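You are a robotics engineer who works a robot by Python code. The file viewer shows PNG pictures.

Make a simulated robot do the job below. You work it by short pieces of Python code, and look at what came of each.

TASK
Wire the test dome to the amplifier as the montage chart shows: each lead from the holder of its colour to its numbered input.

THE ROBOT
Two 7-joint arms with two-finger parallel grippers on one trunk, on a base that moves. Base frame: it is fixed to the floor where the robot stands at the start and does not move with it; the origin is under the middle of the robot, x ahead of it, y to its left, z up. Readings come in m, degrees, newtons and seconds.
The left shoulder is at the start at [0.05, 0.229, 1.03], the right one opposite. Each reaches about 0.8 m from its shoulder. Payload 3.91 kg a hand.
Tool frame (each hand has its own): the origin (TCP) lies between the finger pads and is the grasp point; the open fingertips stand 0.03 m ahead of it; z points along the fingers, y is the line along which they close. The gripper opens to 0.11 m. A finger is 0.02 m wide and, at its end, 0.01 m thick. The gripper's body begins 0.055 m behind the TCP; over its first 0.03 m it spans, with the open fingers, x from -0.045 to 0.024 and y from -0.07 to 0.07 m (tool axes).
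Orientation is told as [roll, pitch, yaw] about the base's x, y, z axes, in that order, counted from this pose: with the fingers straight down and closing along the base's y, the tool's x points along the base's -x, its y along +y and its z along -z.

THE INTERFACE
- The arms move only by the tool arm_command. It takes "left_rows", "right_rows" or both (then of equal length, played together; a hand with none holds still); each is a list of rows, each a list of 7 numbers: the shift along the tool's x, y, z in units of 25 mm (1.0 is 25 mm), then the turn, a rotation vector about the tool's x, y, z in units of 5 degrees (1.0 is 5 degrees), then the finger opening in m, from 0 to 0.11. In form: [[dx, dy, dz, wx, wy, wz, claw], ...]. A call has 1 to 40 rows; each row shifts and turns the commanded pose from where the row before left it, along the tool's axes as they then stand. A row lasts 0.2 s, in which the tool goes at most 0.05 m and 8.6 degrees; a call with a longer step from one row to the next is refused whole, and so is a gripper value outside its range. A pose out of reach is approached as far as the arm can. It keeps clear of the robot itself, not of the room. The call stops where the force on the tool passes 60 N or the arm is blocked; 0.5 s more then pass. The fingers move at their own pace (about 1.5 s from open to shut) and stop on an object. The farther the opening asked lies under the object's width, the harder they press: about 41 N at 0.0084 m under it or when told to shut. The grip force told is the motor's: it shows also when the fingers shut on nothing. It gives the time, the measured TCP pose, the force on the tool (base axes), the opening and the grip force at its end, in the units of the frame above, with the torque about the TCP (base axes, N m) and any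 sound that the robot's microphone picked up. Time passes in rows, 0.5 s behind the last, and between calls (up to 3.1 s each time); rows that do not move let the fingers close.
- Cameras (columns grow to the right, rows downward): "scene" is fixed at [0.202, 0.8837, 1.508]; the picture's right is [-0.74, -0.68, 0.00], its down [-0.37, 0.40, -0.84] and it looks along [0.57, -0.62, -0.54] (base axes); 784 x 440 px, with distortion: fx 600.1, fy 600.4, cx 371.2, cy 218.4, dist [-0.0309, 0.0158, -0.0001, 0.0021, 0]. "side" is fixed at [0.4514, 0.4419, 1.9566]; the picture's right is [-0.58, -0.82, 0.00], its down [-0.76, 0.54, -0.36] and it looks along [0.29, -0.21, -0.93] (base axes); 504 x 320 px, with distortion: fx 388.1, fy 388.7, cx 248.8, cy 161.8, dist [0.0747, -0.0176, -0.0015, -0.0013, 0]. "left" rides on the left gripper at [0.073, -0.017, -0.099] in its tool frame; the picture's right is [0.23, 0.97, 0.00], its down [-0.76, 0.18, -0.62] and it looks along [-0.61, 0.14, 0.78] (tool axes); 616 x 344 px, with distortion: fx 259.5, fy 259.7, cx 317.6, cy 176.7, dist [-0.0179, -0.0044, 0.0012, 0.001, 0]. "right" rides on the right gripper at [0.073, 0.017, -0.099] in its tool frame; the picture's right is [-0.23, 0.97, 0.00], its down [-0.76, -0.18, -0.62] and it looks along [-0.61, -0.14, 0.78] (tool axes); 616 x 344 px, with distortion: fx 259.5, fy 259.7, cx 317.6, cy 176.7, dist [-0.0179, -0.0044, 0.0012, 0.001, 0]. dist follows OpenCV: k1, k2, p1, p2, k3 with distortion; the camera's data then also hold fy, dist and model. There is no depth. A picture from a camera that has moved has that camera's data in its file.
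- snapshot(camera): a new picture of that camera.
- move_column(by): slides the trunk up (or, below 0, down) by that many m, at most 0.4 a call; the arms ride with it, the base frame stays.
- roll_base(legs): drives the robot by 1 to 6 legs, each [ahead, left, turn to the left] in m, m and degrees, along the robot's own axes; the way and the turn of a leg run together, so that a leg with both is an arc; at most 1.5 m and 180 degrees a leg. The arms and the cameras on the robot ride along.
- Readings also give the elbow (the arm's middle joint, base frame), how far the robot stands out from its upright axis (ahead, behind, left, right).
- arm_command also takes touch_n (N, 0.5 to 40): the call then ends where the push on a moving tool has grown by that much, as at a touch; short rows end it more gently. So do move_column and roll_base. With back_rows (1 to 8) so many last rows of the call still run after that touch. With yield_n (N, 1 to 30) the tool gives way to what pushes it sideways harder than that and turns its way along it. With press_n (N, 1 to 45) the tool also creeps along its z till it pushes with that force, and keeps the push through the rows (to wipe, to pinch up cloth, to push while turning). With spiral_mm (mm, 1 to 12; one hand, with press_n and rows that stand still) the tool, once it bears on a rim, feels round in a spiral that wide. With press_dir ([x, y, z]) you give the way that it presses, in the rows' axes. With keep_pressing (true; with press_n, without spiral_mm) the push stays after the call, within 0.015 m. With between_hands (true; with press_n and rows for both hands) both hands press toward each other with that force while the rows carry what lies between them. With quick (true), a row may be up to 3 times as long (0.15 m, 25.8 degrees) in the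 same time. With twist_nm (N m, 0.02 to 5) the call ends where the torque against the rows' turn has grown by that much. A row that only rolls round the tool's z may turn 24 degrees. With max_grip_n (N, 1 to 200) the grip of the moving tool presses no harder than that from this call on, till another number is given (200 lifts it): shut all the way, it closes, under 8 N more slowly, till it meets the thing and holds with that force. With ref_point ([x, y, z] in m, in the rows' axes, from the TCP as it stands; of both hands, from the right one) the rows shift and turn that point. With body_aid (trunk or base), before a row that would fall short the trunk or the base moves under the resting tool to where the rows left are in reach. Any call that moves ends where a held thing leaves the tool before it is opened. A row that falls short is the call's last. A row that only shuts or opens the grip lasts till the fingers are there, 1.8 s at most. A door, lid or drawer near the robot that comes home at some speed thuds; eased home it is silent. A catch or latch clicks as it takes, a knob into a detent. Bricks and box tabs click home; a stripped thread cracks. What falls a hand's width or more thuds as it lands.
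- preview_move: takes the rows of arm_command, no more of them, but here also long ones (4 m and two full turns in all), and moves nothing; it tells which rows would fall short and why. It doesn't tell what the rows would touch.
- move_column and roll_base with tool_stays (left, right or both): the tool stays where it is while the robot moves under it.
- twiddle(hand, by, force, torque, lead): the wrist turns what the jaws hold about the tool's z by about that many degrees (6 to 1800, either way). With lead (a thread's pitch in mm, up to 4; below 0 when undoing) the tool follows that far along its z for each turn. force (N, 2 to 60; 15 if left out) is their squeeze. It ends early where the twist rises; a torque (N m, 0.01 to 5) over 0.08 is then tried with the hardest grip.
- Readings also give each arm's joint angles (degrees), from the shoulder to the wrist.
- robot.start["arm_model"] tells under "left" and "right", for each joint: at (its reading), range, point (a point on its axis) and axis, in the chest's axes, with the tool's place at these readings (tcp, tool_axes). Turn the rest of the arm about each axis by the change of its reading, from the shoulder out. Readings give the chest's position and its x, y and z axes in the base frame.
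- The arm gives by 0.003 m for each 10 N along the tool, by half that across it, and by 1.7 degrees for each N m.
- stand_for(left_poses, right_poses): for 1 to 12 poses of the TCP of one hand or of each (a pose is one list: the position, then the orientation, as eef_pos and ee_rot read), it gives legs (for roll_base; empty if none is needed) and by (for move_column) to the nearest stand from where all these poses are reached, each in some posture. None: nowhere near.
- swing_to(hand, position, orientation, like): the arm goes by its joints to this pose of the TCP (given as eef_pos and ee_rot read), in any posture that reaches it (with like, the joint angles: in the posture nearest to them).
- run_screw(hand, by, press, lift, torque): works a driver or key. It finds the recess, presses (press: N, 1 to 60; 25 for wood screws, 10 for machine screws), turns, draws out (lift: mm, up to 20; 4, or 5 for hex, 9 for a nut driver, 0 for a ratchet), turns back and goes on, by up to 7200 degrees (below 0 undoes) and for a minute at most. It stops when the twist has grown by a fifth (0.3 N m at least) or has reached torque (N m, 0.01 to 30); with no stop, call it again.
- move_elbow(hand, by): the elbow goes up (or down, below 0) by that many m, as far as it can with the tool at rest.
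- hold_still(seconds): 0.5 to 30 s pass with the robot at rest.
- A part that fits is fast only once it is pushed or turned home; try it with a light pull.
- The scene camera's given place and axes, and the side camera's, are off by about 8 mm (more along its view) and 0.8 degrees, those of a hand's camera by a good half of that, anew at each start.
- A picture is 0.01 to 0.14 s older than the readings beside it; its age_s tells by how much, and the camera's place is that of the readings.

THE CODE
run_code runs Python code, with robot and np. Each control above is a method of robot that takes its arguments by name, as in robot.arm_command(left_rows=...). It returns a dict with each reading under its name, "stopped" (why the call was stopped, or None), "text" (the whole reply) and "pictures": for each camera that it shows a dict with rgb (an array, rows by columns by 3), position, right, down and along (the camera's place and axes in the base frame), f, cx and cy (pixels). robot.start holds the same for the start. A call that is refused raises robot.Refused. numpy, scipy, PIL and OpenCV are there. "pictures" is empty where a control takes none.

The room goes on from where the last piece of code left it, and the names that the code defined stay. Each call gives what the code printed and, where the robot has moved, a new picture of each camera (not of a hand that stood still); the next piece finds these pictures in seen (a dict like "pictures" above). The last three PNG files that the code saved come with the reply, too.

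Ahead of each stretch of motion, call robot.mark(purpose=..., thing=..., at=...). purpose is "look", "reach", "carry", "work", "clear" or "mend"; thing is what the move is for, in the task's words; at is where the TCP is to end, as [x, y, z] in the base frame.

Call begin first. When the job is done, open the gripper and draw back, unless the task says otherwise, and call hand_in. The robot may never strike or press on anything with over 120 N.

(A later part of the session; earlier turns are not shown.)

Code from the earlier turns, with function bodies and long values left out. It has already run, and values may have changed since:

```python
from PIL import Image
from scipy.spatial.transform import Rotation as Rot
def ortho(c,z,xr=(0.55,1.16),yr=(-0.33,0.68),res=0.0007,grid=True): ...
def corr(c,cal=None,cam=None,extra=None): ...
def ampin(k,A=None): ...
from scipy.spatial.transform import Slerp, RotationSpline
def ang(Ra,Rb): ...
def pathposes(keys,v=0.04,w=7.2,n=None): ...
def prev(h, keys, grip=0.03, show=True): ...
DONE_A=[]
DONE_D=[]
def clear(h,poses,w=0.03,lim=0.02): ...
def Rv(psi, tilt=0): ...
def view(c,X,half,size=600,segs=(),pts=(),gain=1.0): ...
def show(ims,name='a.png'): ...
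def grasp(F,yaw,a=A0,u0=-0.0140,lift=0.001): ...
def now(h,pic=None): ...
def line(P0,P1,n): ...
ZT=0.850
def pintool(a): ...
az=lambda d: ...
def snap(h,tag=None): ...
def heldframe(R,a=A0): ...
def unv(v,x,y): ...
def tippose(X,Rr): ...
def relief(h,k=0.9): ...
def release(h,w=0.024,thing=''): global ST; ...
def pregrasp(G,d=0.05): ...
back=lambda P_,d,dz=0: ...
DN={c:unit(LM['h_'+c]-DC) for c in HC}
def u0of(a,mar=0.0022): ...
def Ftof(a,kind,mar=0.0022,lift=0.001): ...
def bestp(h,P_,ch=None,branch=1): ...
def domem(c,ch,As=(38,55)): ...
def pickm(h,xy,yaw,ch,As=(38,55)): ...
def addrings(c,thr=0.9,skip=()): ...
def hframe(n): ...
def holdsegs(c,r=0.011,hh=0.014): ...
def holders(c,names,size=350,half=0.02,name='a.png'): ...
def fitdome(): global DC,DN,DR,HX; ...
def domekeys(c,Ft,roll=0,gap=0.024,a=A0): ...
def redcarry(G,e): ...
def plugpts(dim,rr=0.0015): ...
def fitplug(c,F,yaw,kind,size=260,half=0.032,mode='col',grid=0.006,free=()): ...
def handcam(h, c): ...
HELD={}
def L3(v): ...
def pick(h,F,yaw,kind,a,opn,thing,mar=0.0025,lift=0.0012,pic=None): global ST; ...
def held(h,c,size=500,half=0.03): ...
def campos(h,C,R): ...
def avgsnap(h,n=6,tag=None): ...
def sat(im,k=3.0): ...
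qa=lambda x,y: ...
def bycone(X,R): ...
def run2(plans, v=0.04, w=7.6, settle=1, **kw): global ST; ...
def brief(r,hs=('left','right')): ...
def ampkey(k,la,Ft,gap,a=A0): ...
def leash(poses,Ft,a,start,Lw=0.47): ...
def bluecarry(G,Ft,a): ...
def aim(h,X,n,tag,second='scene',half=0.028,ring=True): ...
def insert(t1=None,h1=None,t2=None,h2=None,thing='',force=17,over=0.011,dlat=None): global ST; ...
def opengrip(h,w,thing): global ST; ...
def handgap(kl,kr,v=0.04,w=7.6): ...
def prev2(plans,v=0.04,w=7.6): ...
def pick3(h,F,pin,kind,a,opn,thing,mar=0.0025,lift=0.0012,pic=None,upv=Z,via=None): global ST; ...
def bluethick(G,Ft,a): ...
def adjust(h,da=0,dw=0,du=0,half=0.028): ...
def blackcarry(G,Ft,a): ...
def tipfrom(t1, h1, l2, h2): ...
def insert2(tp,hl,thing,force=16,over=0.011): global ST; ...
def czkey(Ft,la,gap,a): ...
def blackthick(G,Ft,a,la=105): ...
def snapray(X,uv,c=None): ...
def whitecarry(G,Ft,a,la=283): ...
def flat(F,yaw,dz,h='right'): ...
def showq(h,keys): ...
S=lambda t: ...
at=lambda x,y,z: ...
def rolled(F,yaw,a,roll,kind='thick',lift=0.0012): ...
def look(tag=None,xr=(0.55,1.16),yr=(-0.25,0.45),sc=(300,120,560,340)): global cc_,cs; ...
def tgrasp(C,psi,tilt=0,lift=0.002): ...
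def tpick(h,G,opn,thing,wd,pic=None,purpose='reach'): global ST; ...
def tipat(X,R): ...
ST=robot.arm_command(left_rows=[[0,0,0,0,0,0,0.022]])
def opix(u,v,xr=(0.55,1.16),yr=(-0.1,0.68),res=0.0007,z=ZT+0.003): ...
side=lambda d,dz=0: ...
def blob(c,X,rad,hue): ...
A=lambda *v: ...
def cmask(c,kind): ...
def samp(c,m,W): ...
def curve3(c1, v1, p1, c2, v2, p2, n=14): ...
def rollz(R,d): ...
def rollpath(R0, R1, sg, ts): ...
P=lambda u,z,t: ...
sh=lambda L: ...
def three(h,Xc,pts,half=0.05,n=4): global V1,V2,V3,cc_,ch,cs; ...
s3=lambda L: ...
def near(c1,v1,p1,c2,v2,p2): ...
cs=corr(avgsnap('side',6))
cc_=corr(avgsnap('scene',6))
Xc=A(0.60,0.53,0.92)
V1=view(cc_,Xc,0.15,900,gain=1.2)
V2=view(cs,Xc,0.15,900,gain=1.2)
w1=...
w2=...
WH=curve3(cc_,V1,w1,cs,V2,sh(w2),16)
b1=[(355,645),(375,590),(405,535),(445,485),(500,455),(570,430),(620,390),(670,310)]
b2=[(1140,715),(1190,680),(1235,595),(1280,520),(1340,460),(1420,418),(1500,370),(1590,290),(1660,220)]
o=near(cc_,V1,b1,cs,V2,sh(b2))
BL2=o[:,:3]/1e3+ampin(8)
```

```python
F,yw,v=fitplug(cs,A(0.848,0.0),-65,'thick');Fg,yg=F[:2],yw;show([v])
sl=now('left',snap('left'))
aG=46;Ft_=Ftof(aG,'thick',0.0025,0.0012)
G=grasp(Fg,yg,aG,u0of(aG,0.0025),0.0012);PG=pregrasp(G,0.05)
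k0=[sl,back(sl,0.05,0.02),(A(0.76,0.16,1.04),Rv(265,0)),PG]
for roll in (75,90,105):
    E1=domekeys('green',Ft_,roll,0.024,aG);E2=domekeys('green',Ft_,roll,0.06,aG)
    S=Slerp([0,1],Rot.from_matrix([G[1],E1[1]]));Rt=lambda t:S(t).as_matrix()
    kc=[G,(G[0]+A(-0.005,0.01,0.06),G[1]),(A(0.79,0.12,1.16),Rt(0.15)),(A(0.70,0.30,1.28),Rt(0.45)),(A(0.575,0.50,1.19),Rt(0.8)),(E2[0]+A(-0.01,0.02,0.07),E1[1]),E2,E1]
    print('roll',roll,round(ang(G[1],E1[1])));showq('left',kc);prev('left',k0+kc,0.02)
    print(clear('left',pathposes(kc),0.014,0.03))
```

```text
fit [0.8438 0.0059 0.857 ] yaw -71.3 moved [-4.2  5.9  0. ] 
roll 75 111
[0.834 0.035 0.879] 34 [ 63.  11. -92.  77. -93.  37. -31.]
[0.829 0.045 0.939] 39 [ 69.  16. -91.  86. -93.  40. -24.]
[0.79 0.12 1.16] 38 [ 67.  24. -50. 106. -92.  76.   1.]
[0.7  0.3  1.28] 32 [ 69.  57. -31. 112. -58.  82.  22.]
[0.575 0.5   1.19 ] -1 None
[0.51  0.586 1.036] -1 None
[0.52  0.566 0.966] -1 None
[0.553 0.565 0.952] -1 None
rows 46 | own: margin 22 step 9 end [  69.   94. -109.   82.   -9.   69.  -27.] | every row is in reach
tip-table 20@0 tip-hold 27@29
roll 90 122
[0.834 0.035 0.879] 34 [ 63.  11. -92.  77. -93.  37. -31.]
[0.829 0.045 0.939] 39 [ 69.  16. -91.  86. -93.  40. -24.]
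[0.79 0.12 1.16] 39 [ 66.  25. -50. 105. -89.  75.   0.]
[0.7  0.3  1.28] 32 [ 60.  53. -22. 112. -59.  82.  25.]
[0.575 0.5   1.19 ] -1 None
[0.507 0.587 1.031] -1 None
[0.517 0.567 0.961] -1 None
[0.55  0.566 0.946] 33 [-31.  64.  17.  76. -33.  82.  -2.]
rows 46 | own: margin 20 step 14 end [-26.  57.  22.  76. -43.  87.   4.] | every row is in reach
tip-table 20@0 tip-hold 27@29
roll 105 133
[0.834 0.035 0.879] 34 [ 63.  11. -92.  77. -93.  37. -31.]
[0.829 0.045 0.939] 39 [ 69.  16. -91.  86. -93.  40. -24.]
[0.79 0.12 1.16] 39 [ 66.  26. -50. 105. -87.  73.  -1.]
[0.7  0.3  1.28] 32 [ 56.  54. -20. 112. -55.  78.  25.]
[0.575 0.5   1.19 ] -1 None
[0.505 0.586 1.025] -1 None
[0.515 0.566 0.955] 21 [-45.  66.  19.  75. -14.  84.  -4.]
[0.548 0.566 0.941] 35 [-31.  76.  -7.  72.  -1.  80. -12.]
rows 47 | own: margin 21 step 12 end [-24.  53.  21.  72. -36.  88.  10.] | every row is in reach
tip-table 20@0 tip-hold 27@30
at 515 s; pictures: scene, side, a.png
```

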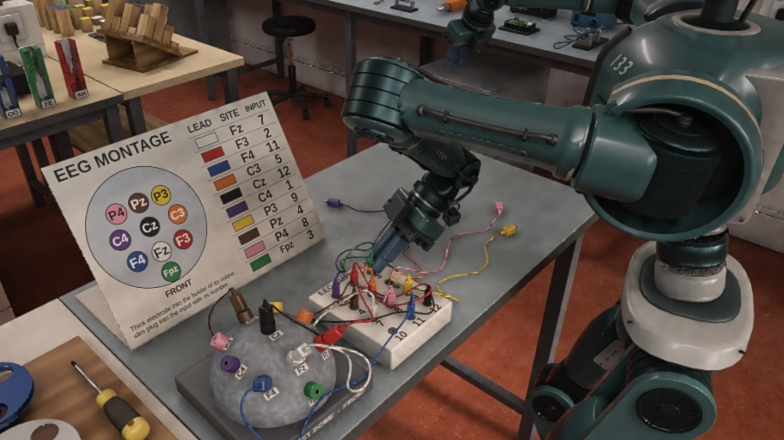

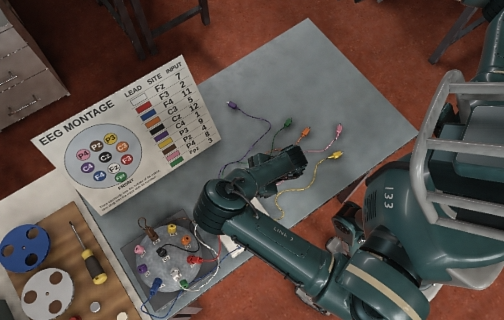

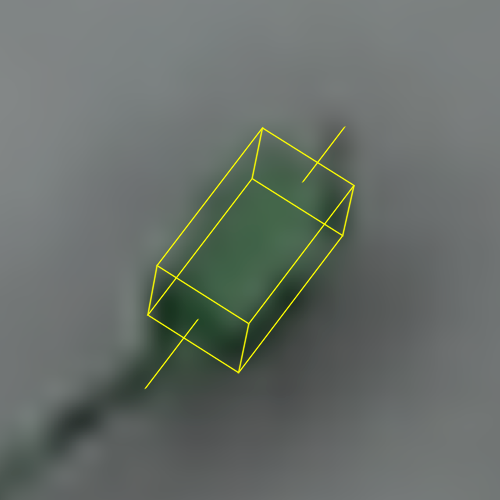

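```python
opengrip('left',0.018,'slim plug of the green lead')
sl=now('left',snap('left'))
k0=[sl,back(sl,0.05,0.02),(A(0.76,0.16,1.04),Rv(265,0)),PG]
print(clear('left',pathposes(k0[1:]),0.026,0.03))
if prev('left',k0+[G],0.02):
    run2({'left':(k0[:2],0.018)},v=0.018,settle=0)
    robot.mark(purpose='reach',thing='thick electrode of the green lead',at=L3(G[0]))
    run2({'left':(k0[1:],((0,1),(0.018,0.027)))},v=0.04,settle=2)
    c=avgsnap('left',4);seen['left']=c;ch=handcam('left',c)
    F2,yw2,v2=fitplug(ch,Fg,yg,'thick');show([v2,view(ch,np.r_[Fg,0.855],0.06,500,gain=1.2)])
    look(sc=(300,140,560,360))
```

```text
t 515.8 stop:  heard: None
  left [0.7314, 0.264, 0.9283] F [-0.3, 0.7, -0.2] w 0.0177 q [97, 9, -129, 110, -116, 88, -24]

rows 19 | own: margin 22 step 7 end [  69.   11. -101.   77.  -85.   30.  -32.] | every row is in reach
t 517.4 stop:  heard: None
  left [0.7158, 0.2362, 0.9868] F [0.3, 0.1, 0.6] w 0.0177 q [103, 8, -122, 116, -108, 94, -23]
left off [-1.3  1.   0.9] 0.08 rows 6
t 520.9 stop:  heard: None
  left [0.8297, 0.0509, 0.9288] F [0.3, 0.3, -0.4] w 0.0268 q [71, 16, -94, 86, -90, 37, -25]
left off [ 1.2 -0.2 -0.6] 0.46 rows 17
fit [0.8442 0.0061 0.857 ] yaw -71.8 moved [0.4 0.2 0. ]
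at 521 s; pictures: scene, left, side, a.png, o.png, s.png
```

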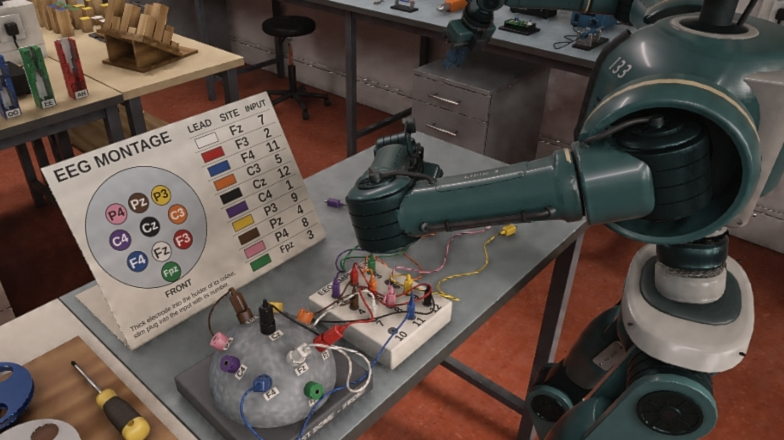

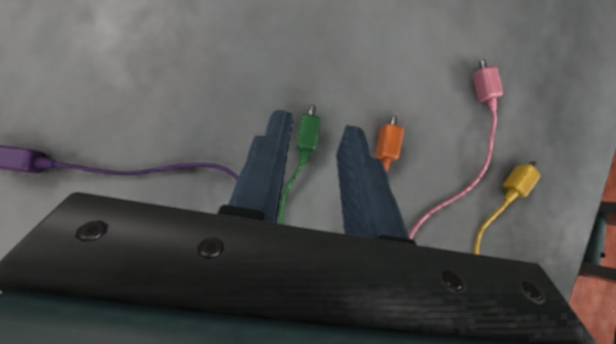

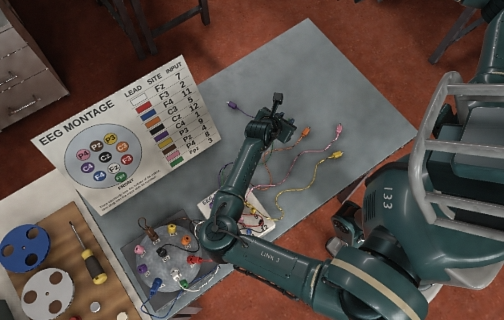

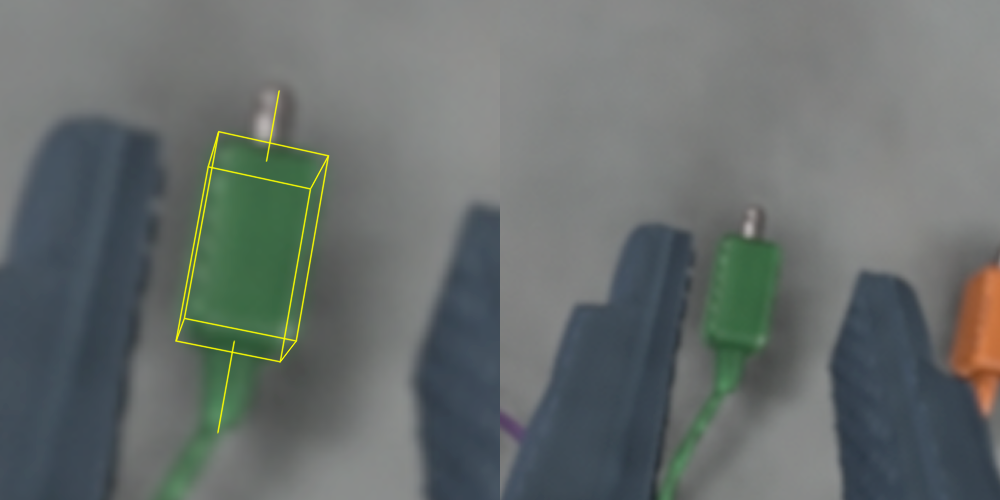

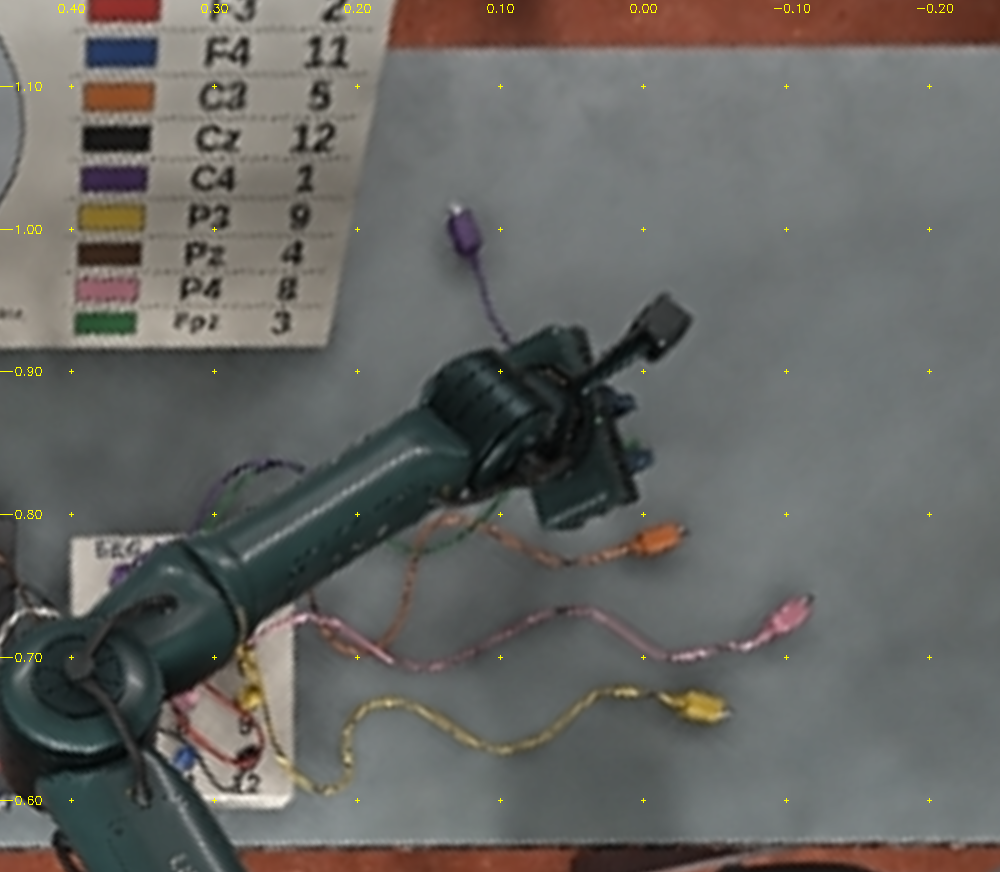

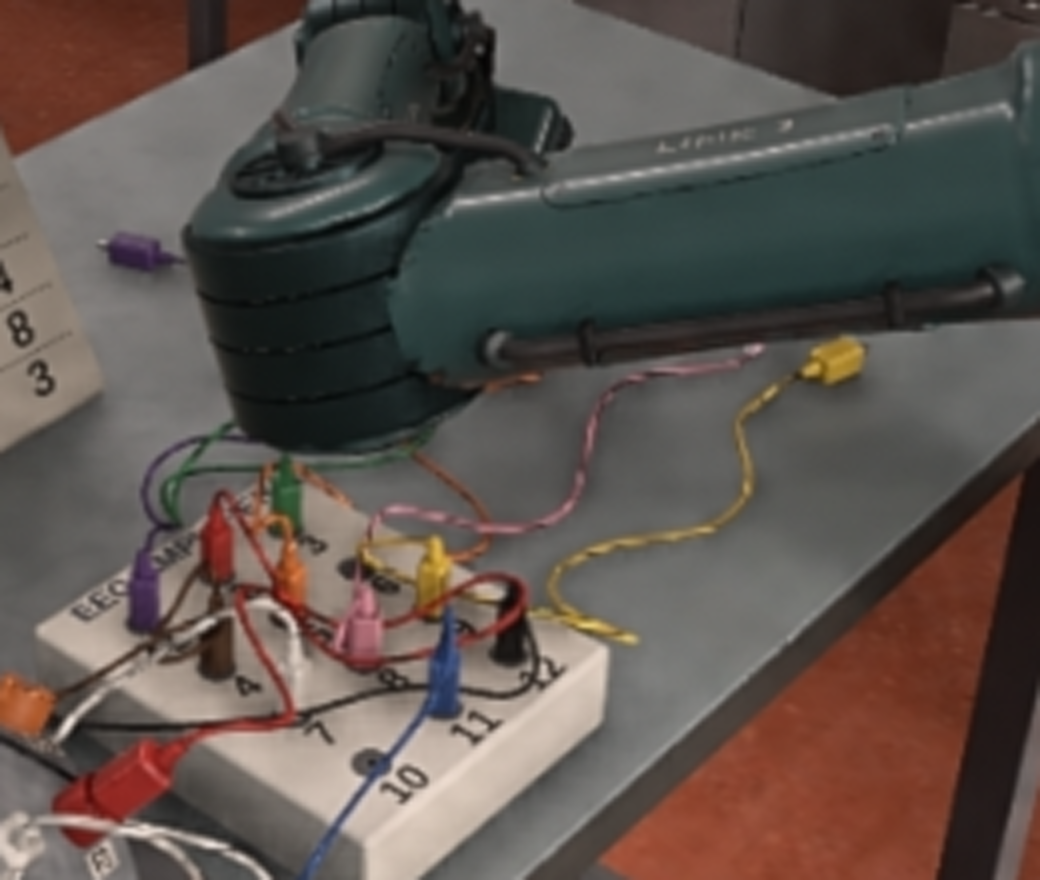

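```python
print({k:v for k,v in ST.items() if 'elbow' in k or 'chest' in k})
```

```text
{'left_elbow': [0.608, 0.408, 1.1272], 'right_elbow': [0.6554, -0.4315, 1.2375], 'chest position': [0.3648, 0.0296, 1.2275], 'chest axes': [[0.961, 0.2764, 0.0], [-0.2764, 0.961, 0.0001], [0.0, -0.0001, 1.0]]}
at 521 s; pictures: none, as the robot has not moved
```

```python
ok=pick('left',F2[:2],yw2,'thick',aG,0.027,'thick electrode of the green lead',pic=c);print(ok,ST['left_elbow'])
if ok:
    H=HELD['left'];s=now('left',snap('left'))
    E1=domekeys('green',H['Ft'],90,0.024,H['a']);E2=domekeys('green',H['Ft'],90,0.06,H['a'])
    S=Slerp([0,1],Rot.from_matrix([s[1],E1[1]]));Rt=lambda t:S(t).as_matrix()
    kc=[s,(s[0]+A(-0.005,0.01,0.06),s[1]),(A(0.80,0.12,1.16),Rt(0.15)),(A(0.73,0.27,1.29),Rt(0.4))]
    kd=[kc[-1],(A(0.575,0.50,1.20),Rt(0.8)),(E2[0]+A(-0.01,0.02,0.07),E1[1]),E2,E1]
    if prev('left',kc+kd[1:],0.0):
        robot.mark(purpose='carry',thing='thick electrode of the green lead to holder Fpz',at=L3(E1[0]))
        run2({'left':(kc,0.0)},v=0.03,settle=1)
        look(sc=(260,100,560,380))
```

```text
clear: tip-table 1@6
t 523.3 stop:  heard: None
  left [0.8346, 0.0359, 0.8794] F [0.5, 0.6, 0.5] w 0.0139 q [65, 11, -95, 77, -89, 34, -31]
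Ft [ 6.6  0.  38.1] planned [ 6.2  0.  37.2] a 45.9
True [0.6035, 0.3801, 1.0984]
rows 31 | own: margin 29 step 15 end [-26.  91. -24.  76.   8.  76. -29.] | every row is in reach
t 527.5 stop:  heard: None
  left [0.7266, 0.2698, 1.2901] F [1.0, -0.4, -0.3] w 0.0139 q [95, 59, -66, 106, -43, 66, 9]
left off [-3.4 -0.2  0.1] 0.16 rows 20
at 528 s; pictures: scene, left, side, o.png, s.png
```

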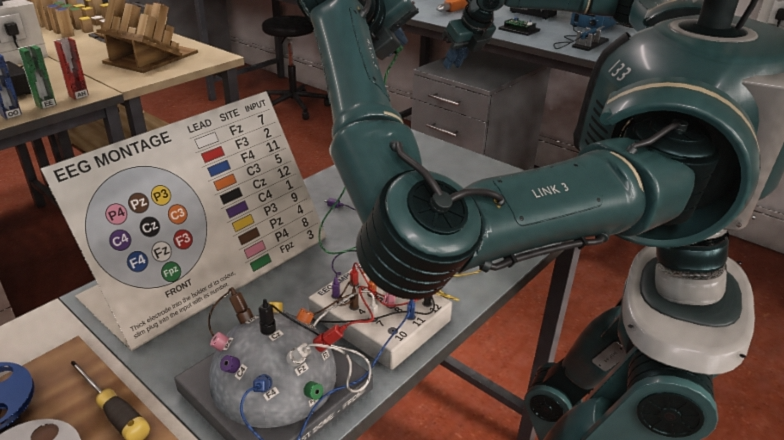

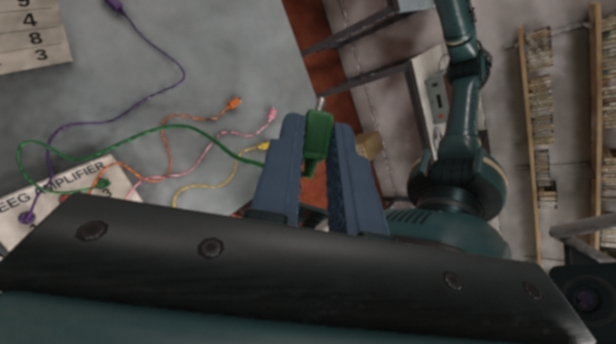

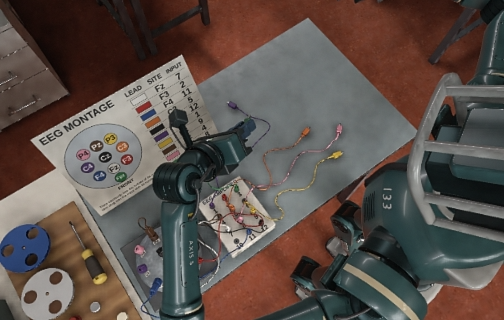

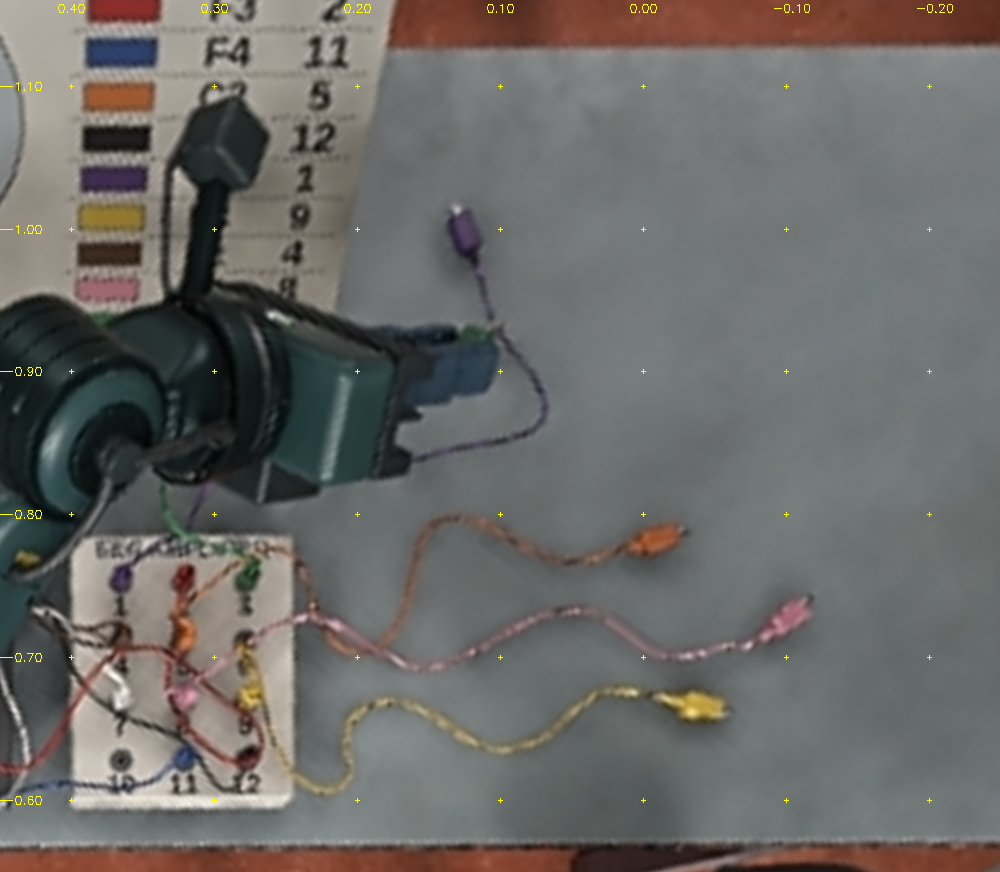

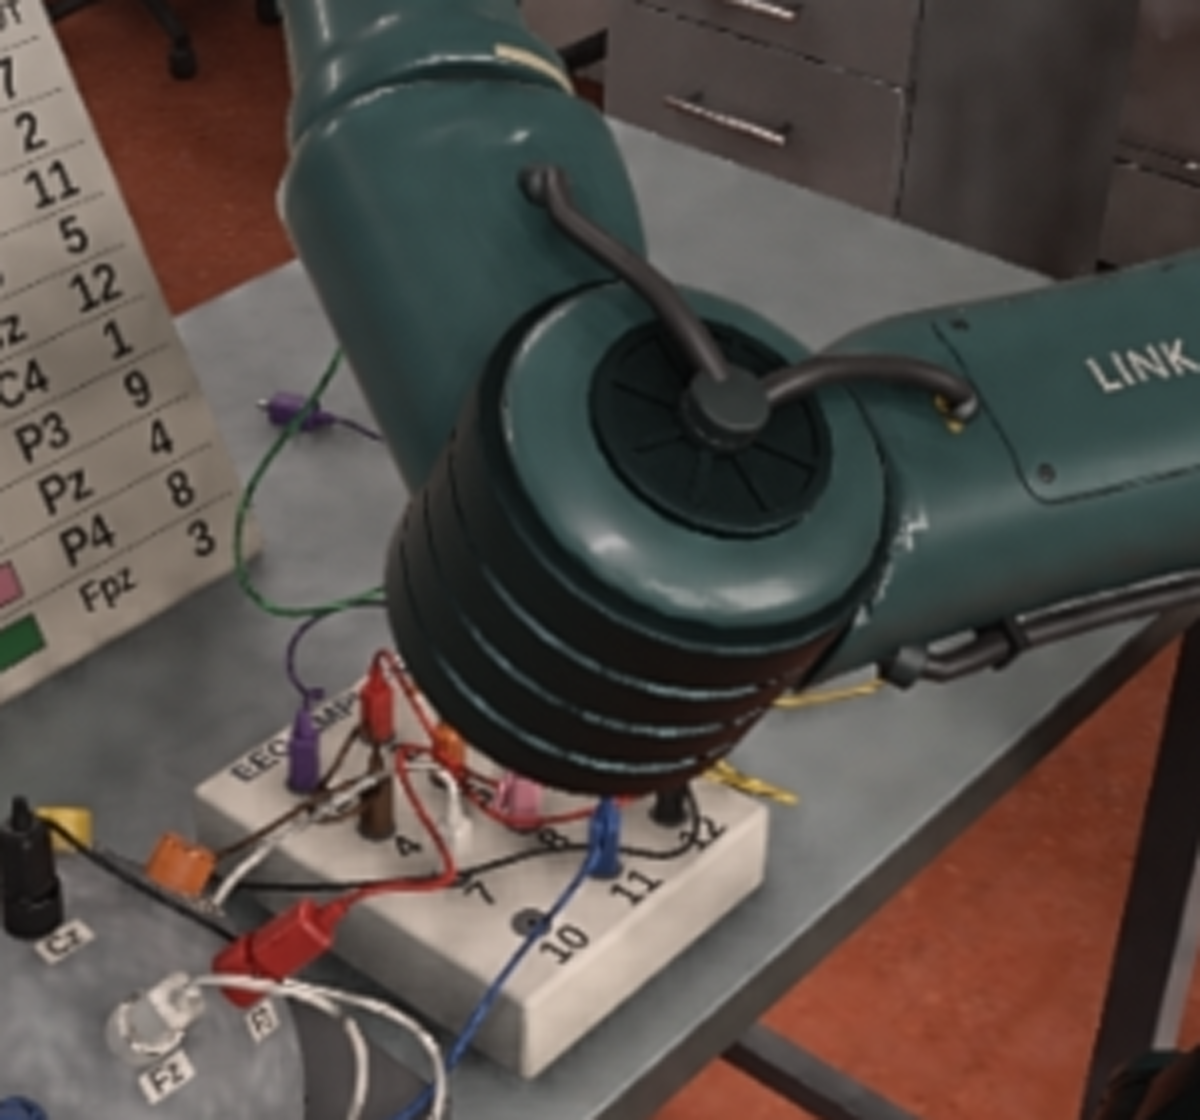

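```python
s=now('left',snap('left'))
kd=[s,(A(0.585,0.42,1.23),Rt(0.72)),(E2[0]+A(-0.025,0.0,0.09),E1[1]),E2,E1]
ok=prev('left',kd,0.0);print(clear('left',pathposes(kd),0.014,0.03))
print([round(float(np.linalg.norm(p+R@(H['Ft']-0.036*pintool(H['a'])[0])-ampin(3)-A(0,0,0.036))),2) for p,R in pathposes(kd)])
if ok:
    run2({'left':(kd[:4],0.0)},v=0.028,settle=0)
    run2({'left':([now('left',snap('left')),E1],0.0)},v=0.012,settle=2)
    print(ST['left_elbow'])
    seen['left']=avgsnap('left',4);aim('left',HX['green'],DN['green'],'gF',second='side')
```

```text
rows 18 | own: margin 26 step 12 end [  69.   91. -117.   77.    6.   76.  -27.] | every row is in reach
tip-hold 28@17
[0.34, 0.34, 0.34, 0.35, 0.35, 0.35, 0.36, 0.36, 0.37, 0.38, 0.38, 0.39, 0.39, 0.38, 0.36, 0.35, 0.33, 0.33]
t 532.8 stop:  heard: None
  left [0.5168, 0.5675, 0.9622] F [-0.5, 0.3, -0.8] w 0.0139 q [70, 97, -117, 80, 2, 77, -25]
left off [0.5 0.2 1.1] 0.21 rows 23
t 534.3 stop:  heard: None
  left [0.5498, 0.5663, 0.9462] F [0.4, -0.1, -0.1] w 0.0139 q [69, 91, -117, 77, 5, 75, -27]
left off [ 0.5 -0.3 -0.5] 0.2 rows 7
[0.2729, 0.5599, 1.2119]
ring 0.34 [ 5.  -4.8]
tip-hole [-12.3  -0.7   5.3] along 13.4 tilt 0.1
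at 534 s; pictures: scene, left, side, a.png
```

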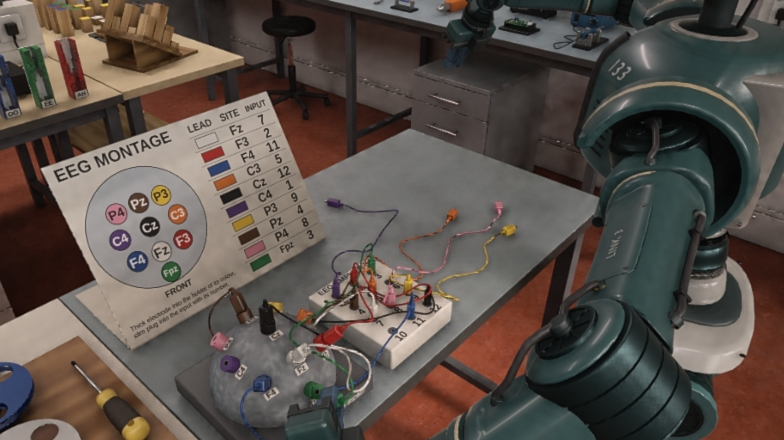

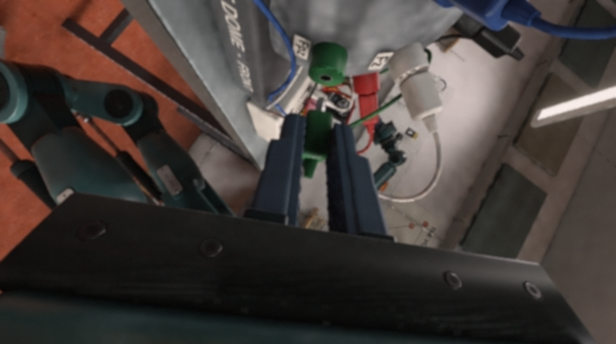

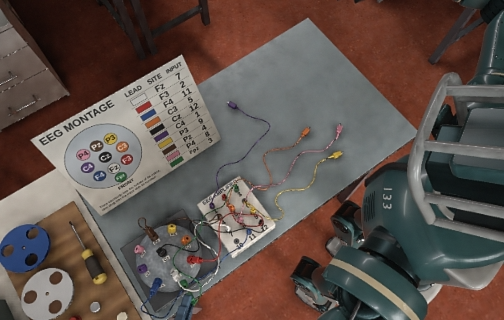

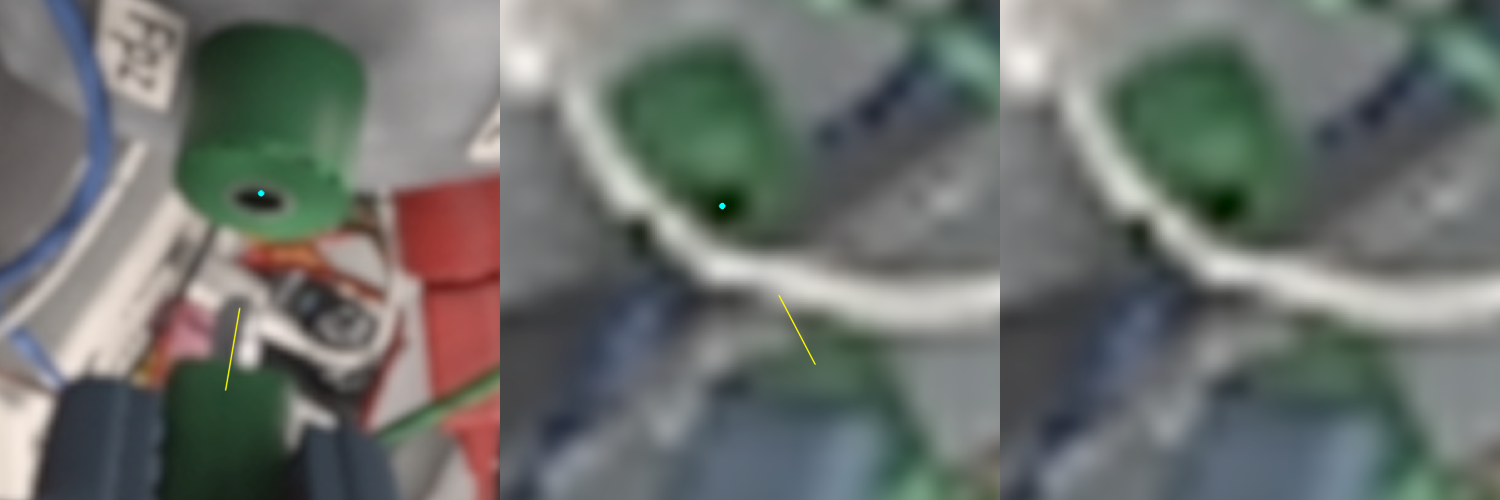

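```python
aim('left',HX['green'],DN['green'],'gF2',second='scene',ring=False)
```

```text
tip-hole [-12.3  -0.7   5.3] along 13.4 tilt 0.1
at 534 s; pictures: a.png
```

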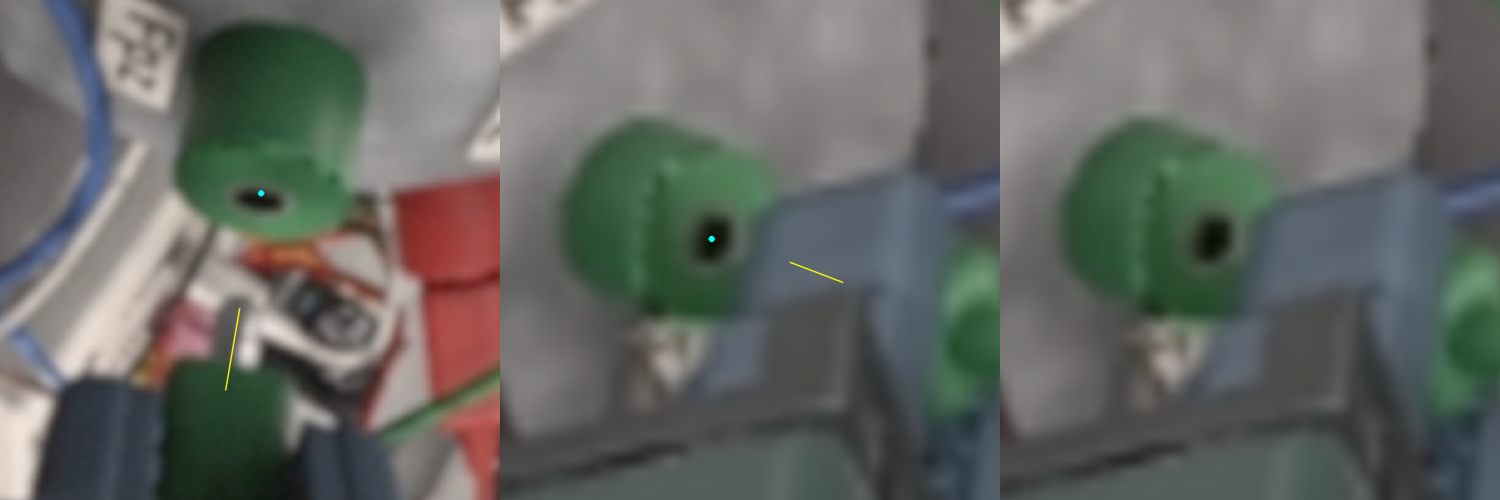

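```python
print(insert((238,305),(263,197),thing='thick electrode of the green lead into holder Fpz',force=16))
```

```text
tip vs model [ 0.1  0.1 -0.3] hole vs map [-0.2 -0.1  0.5]
shift [0.3 0.7 0.6] gap 12.8
t 537.7 stop: stopped in row 14 (left hand): the force on the tool changed by as much as was asked; the  heard: snap
  left [0.5687, 0.5658, 0.9377] F [-4.5, -1.1, 1.1] w 0.0139 q [69, 86, -118, 73, 8, 75, -27]
depth 8.3 side [-0.3 -0.8 -0.7]
snap
at 538 s; pictures: scene, left, side, a.png
```

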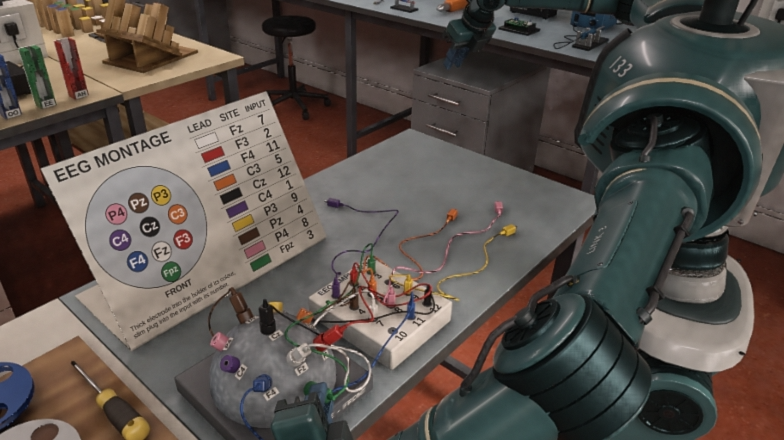

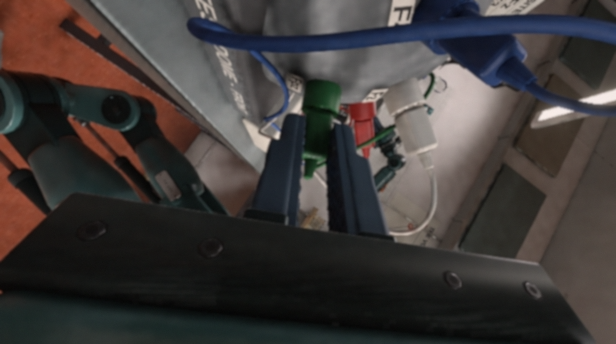

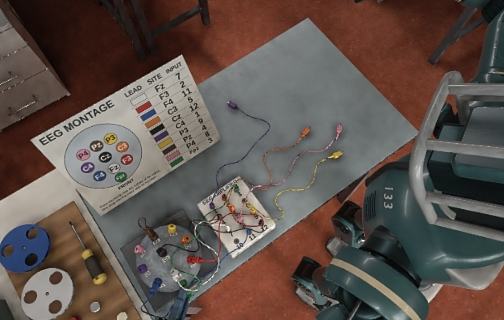

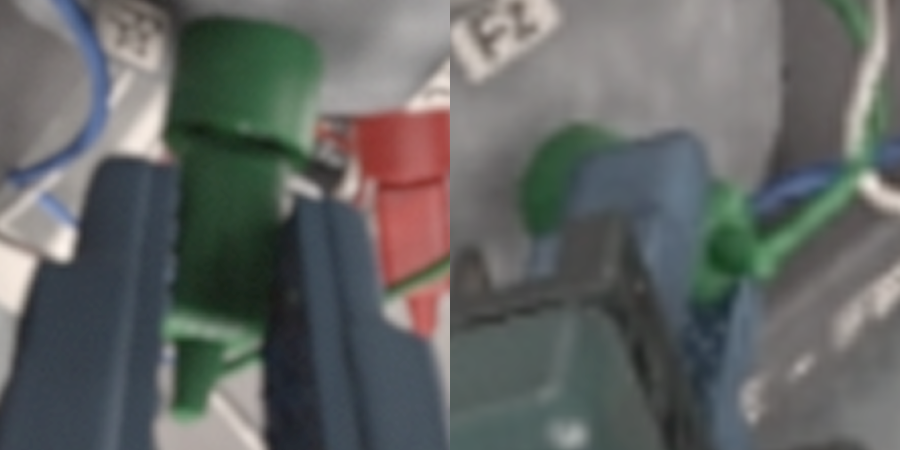

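```python
DONE_D.append('green')
cs=corr(avgsnap('side',8));cc_=corr(avgsnap('scene',8))
Xc=A(0.68,0.43,0.94);V1=view(cc_,Xc,0.17,950,gain=1.2);V2=view(cs,Xc,0.17,950,gain=1.2);show([V1,V2])
Image.fromarray(ortho(cs,ZT+0.003,xr=(0.55,1.10),yr=(-0.2,0.68),res=0.0007)).save('o.png')
```

```text
at 538 s; pictures: a.png, o.png
```

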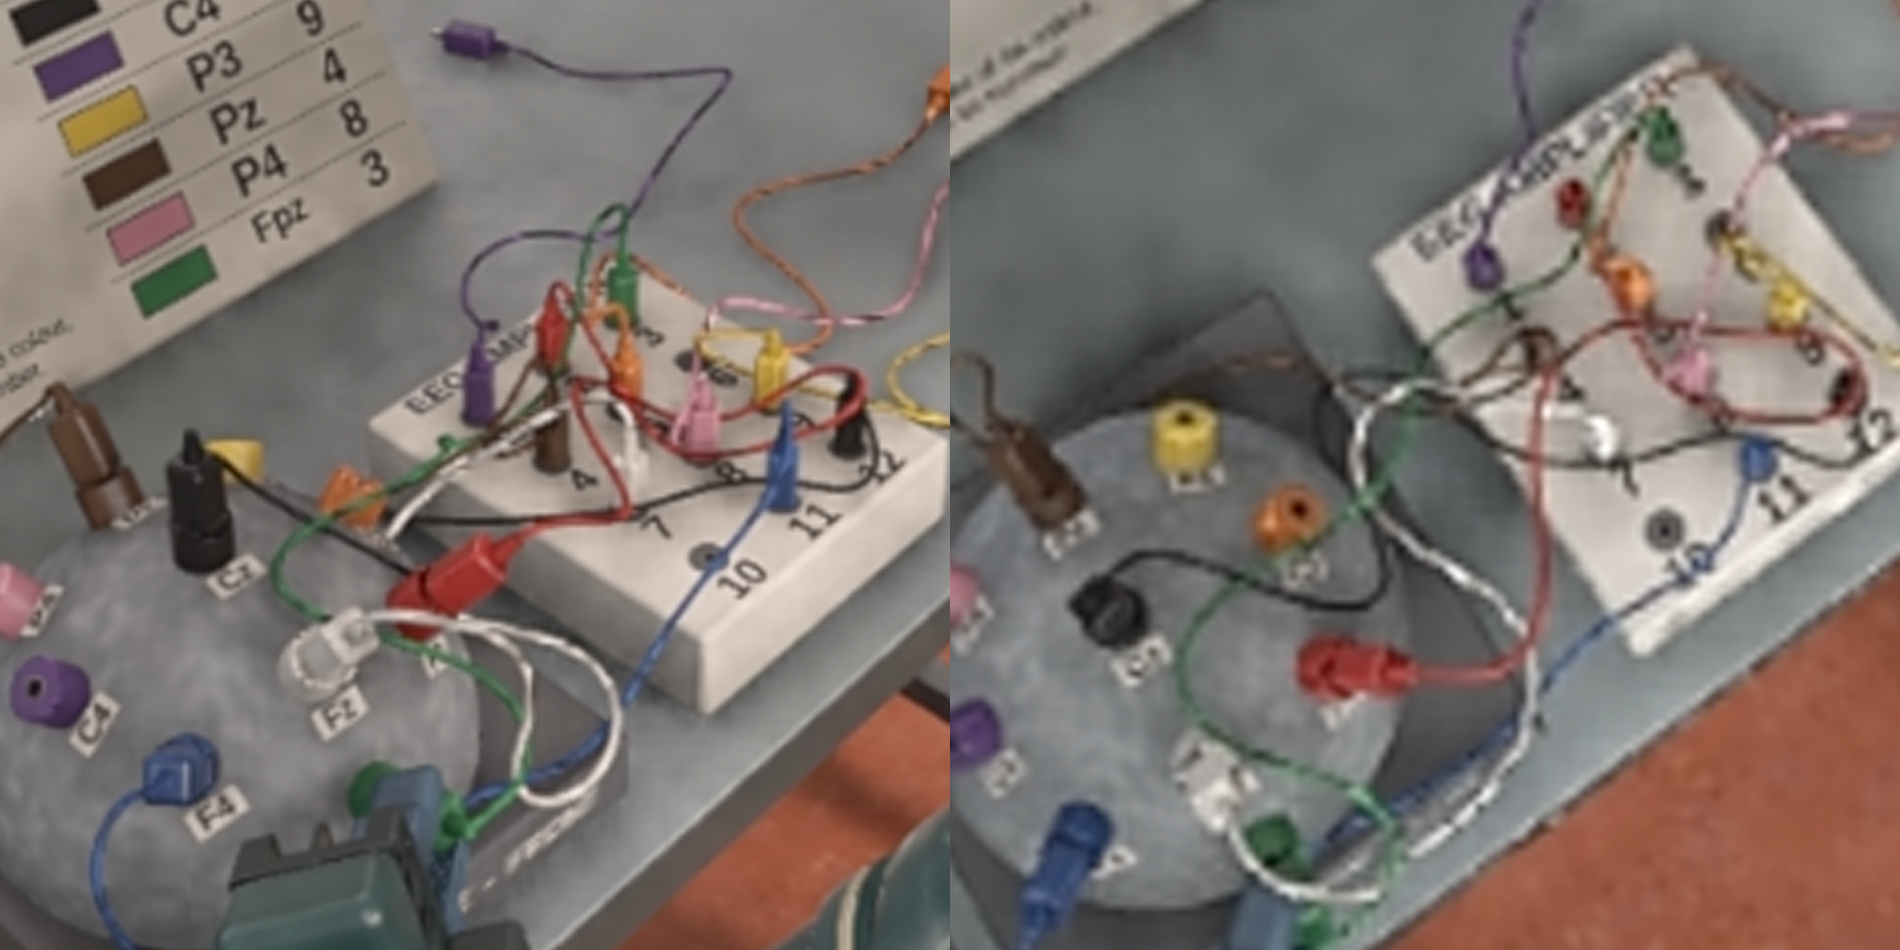

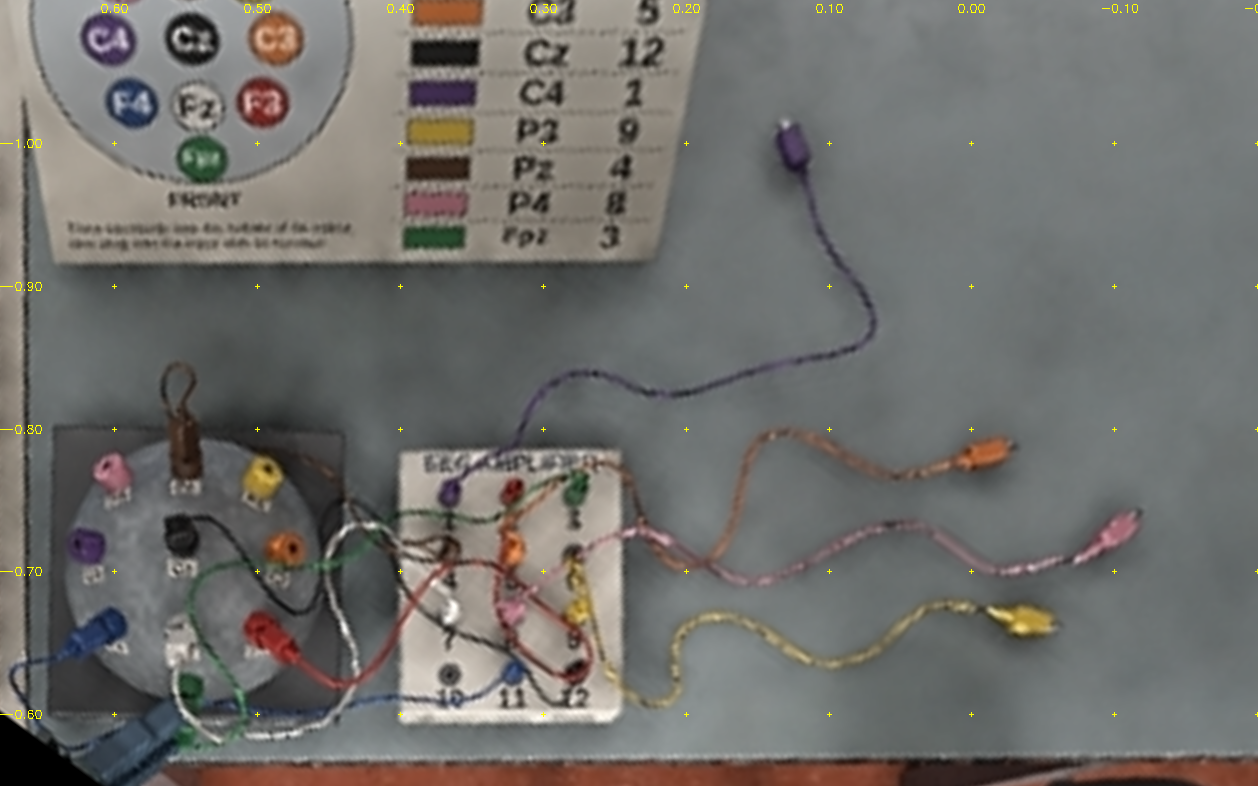

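```python
F,yw,v=fitplug(cs,A(0.786,-0.024),-72,'thick');Fo,yo=F[:2],yw
F,yw,v2=fitplug(cs,A(0.664,-0.055),-95,'thick');Fy,yy=F[:2],yw
F,yw,v3=fitplug(cs,A(0.737,-0.112),-55,'thick');Fk,yk=F[:2],yw;show([v,v2,v3])
sl=now('left',snap('left'));aO=38;Ft_=Ftof(aO,'thick',0.0025,0.0012)
G=grasp(Fo,yo,aO,u0of(aO,0.0025),0.0012);PG=pregrasp(G,0.05)
S=Slerp([0,1],Rot.from_matrix([sl[1],PG[1]]));Rt=lambda t:S(t).as_matrix()
k0=[sl,back(sl,0.055,0.005),(A(0.53,0.56,1.09),Rt(0.12)),(A(0.66,0.33,1.17),Rt(0.55)),(A(0.755,0.10,1.04),Rt(0.92)),PG]
prev('left',k0+[G],0.026);print(clear('left',pathposes(k0[1:]),0.026,0.04))
for roll in (-20,0):
    E1=domekeys('orange',Ft_,roll,0.024,aO);E2=domekeys('orange',Ft_,roll,0.05,aO)
    kc=[G,(G[0]+A(0.005,0.01,0.06),G[1]),(A(0.80,0.10,1.16),Rv(310,45)),(A(0.73,0.25,1.29),Rv(350,30)),(A(0.63,0.37,1.23),Rv(30,5)),(A(0.61,0.40,1.12),Rv(55,-10)),(E2[0]+A(-0.02,0,0.02),E1[1]),E1]
    print(roll);showq('left',kc);prev('left',k0+kc,0.02)
```

```text
fit [ 0.7849 -0.0196  0.857 ] yaw -74.7 moved [-1.1  4.4  0. ] 
fit [ 0.6621 -0.0492  0.857 ] yaw -103.6 moved [-1.9  5.8  0. ] 
fit [ 0.7338 -0.1077  0.857 ] yaw -52.1 moved [-3.2  4.3  0. ] 
rows 27 | own: margin 9 step 19 end [  76.   12. -117.   88.  -73.   10.  -35.] | every row is in reach
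tip-dplug 39@0
-20
[0.776 0.011 0.877] 39 [  53.   16.  -87.   88. -100.   33.  -32.]
[0.781 0.021 0.937] 42 [ 66.  19. -93.  95. -95.  31. -24.]
[0.8  0.1  1.16] 32 [  67.   18.  -51.  112. -113.   82.   13.]
[0.73 0.25 1.29] 30 [128.  44. -88. 114. -75.  83.  48.]
[0.63 0.37 1.23] 18 [ 152.   58. -124.  120.  -58.   93.   68.]
[0.61 0.4  1.12] 20 [ 121.   72. -109.  122.  -67.   95.   88.]
[0.677 0.431 1.053] 24 [ 115.   55. -120.  107.  -78.   91.  105.]
[0.698 0.448 1.013] 28 [ 108.   53. -119.  100.  -82.   87.  101.]
rows 56 | own: margin 20 step 12 end [ 108.   53. -119.  100.  -82.   87.  101.] | every row is in reach
0
[0.776 0.011 0.877] 39 [  53.   16.  -87.   88. -100.   33.  -32.]
[0.781 0.021 0.937] 42 [ 66.  19. -93.  95. -95.  31. -24.]
[0.8  0.1  1.16] 32 [  67.   18.  -51.  112. -113.   82.   13.]
[0.73 0.25 1.29] 30 [128.  44. -88. 114. -75.  83.  48.]
[0.63 0.37 1.23] 18 [ 152.   58. -124.  120.  -58.   93.   68.]
[0.61 0.4  1.12] 20 [ 121.   72. -109.  122.  -67.   95.   88.]
[0.67  0.432 1.053] 27 [ 113.   65. -115.  117.  -87.   85.  122.]
[0.691 0.449 1.014] 34 [ 105.   63. -113.  110.  -91.   81.  119.]
rows 57 | own: margin 20 step 14 end [ 112.   61. -122.  110.  -88.   77.  119.] | every row is in reach
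at 538 s; pictures: scene, side, a.png
```

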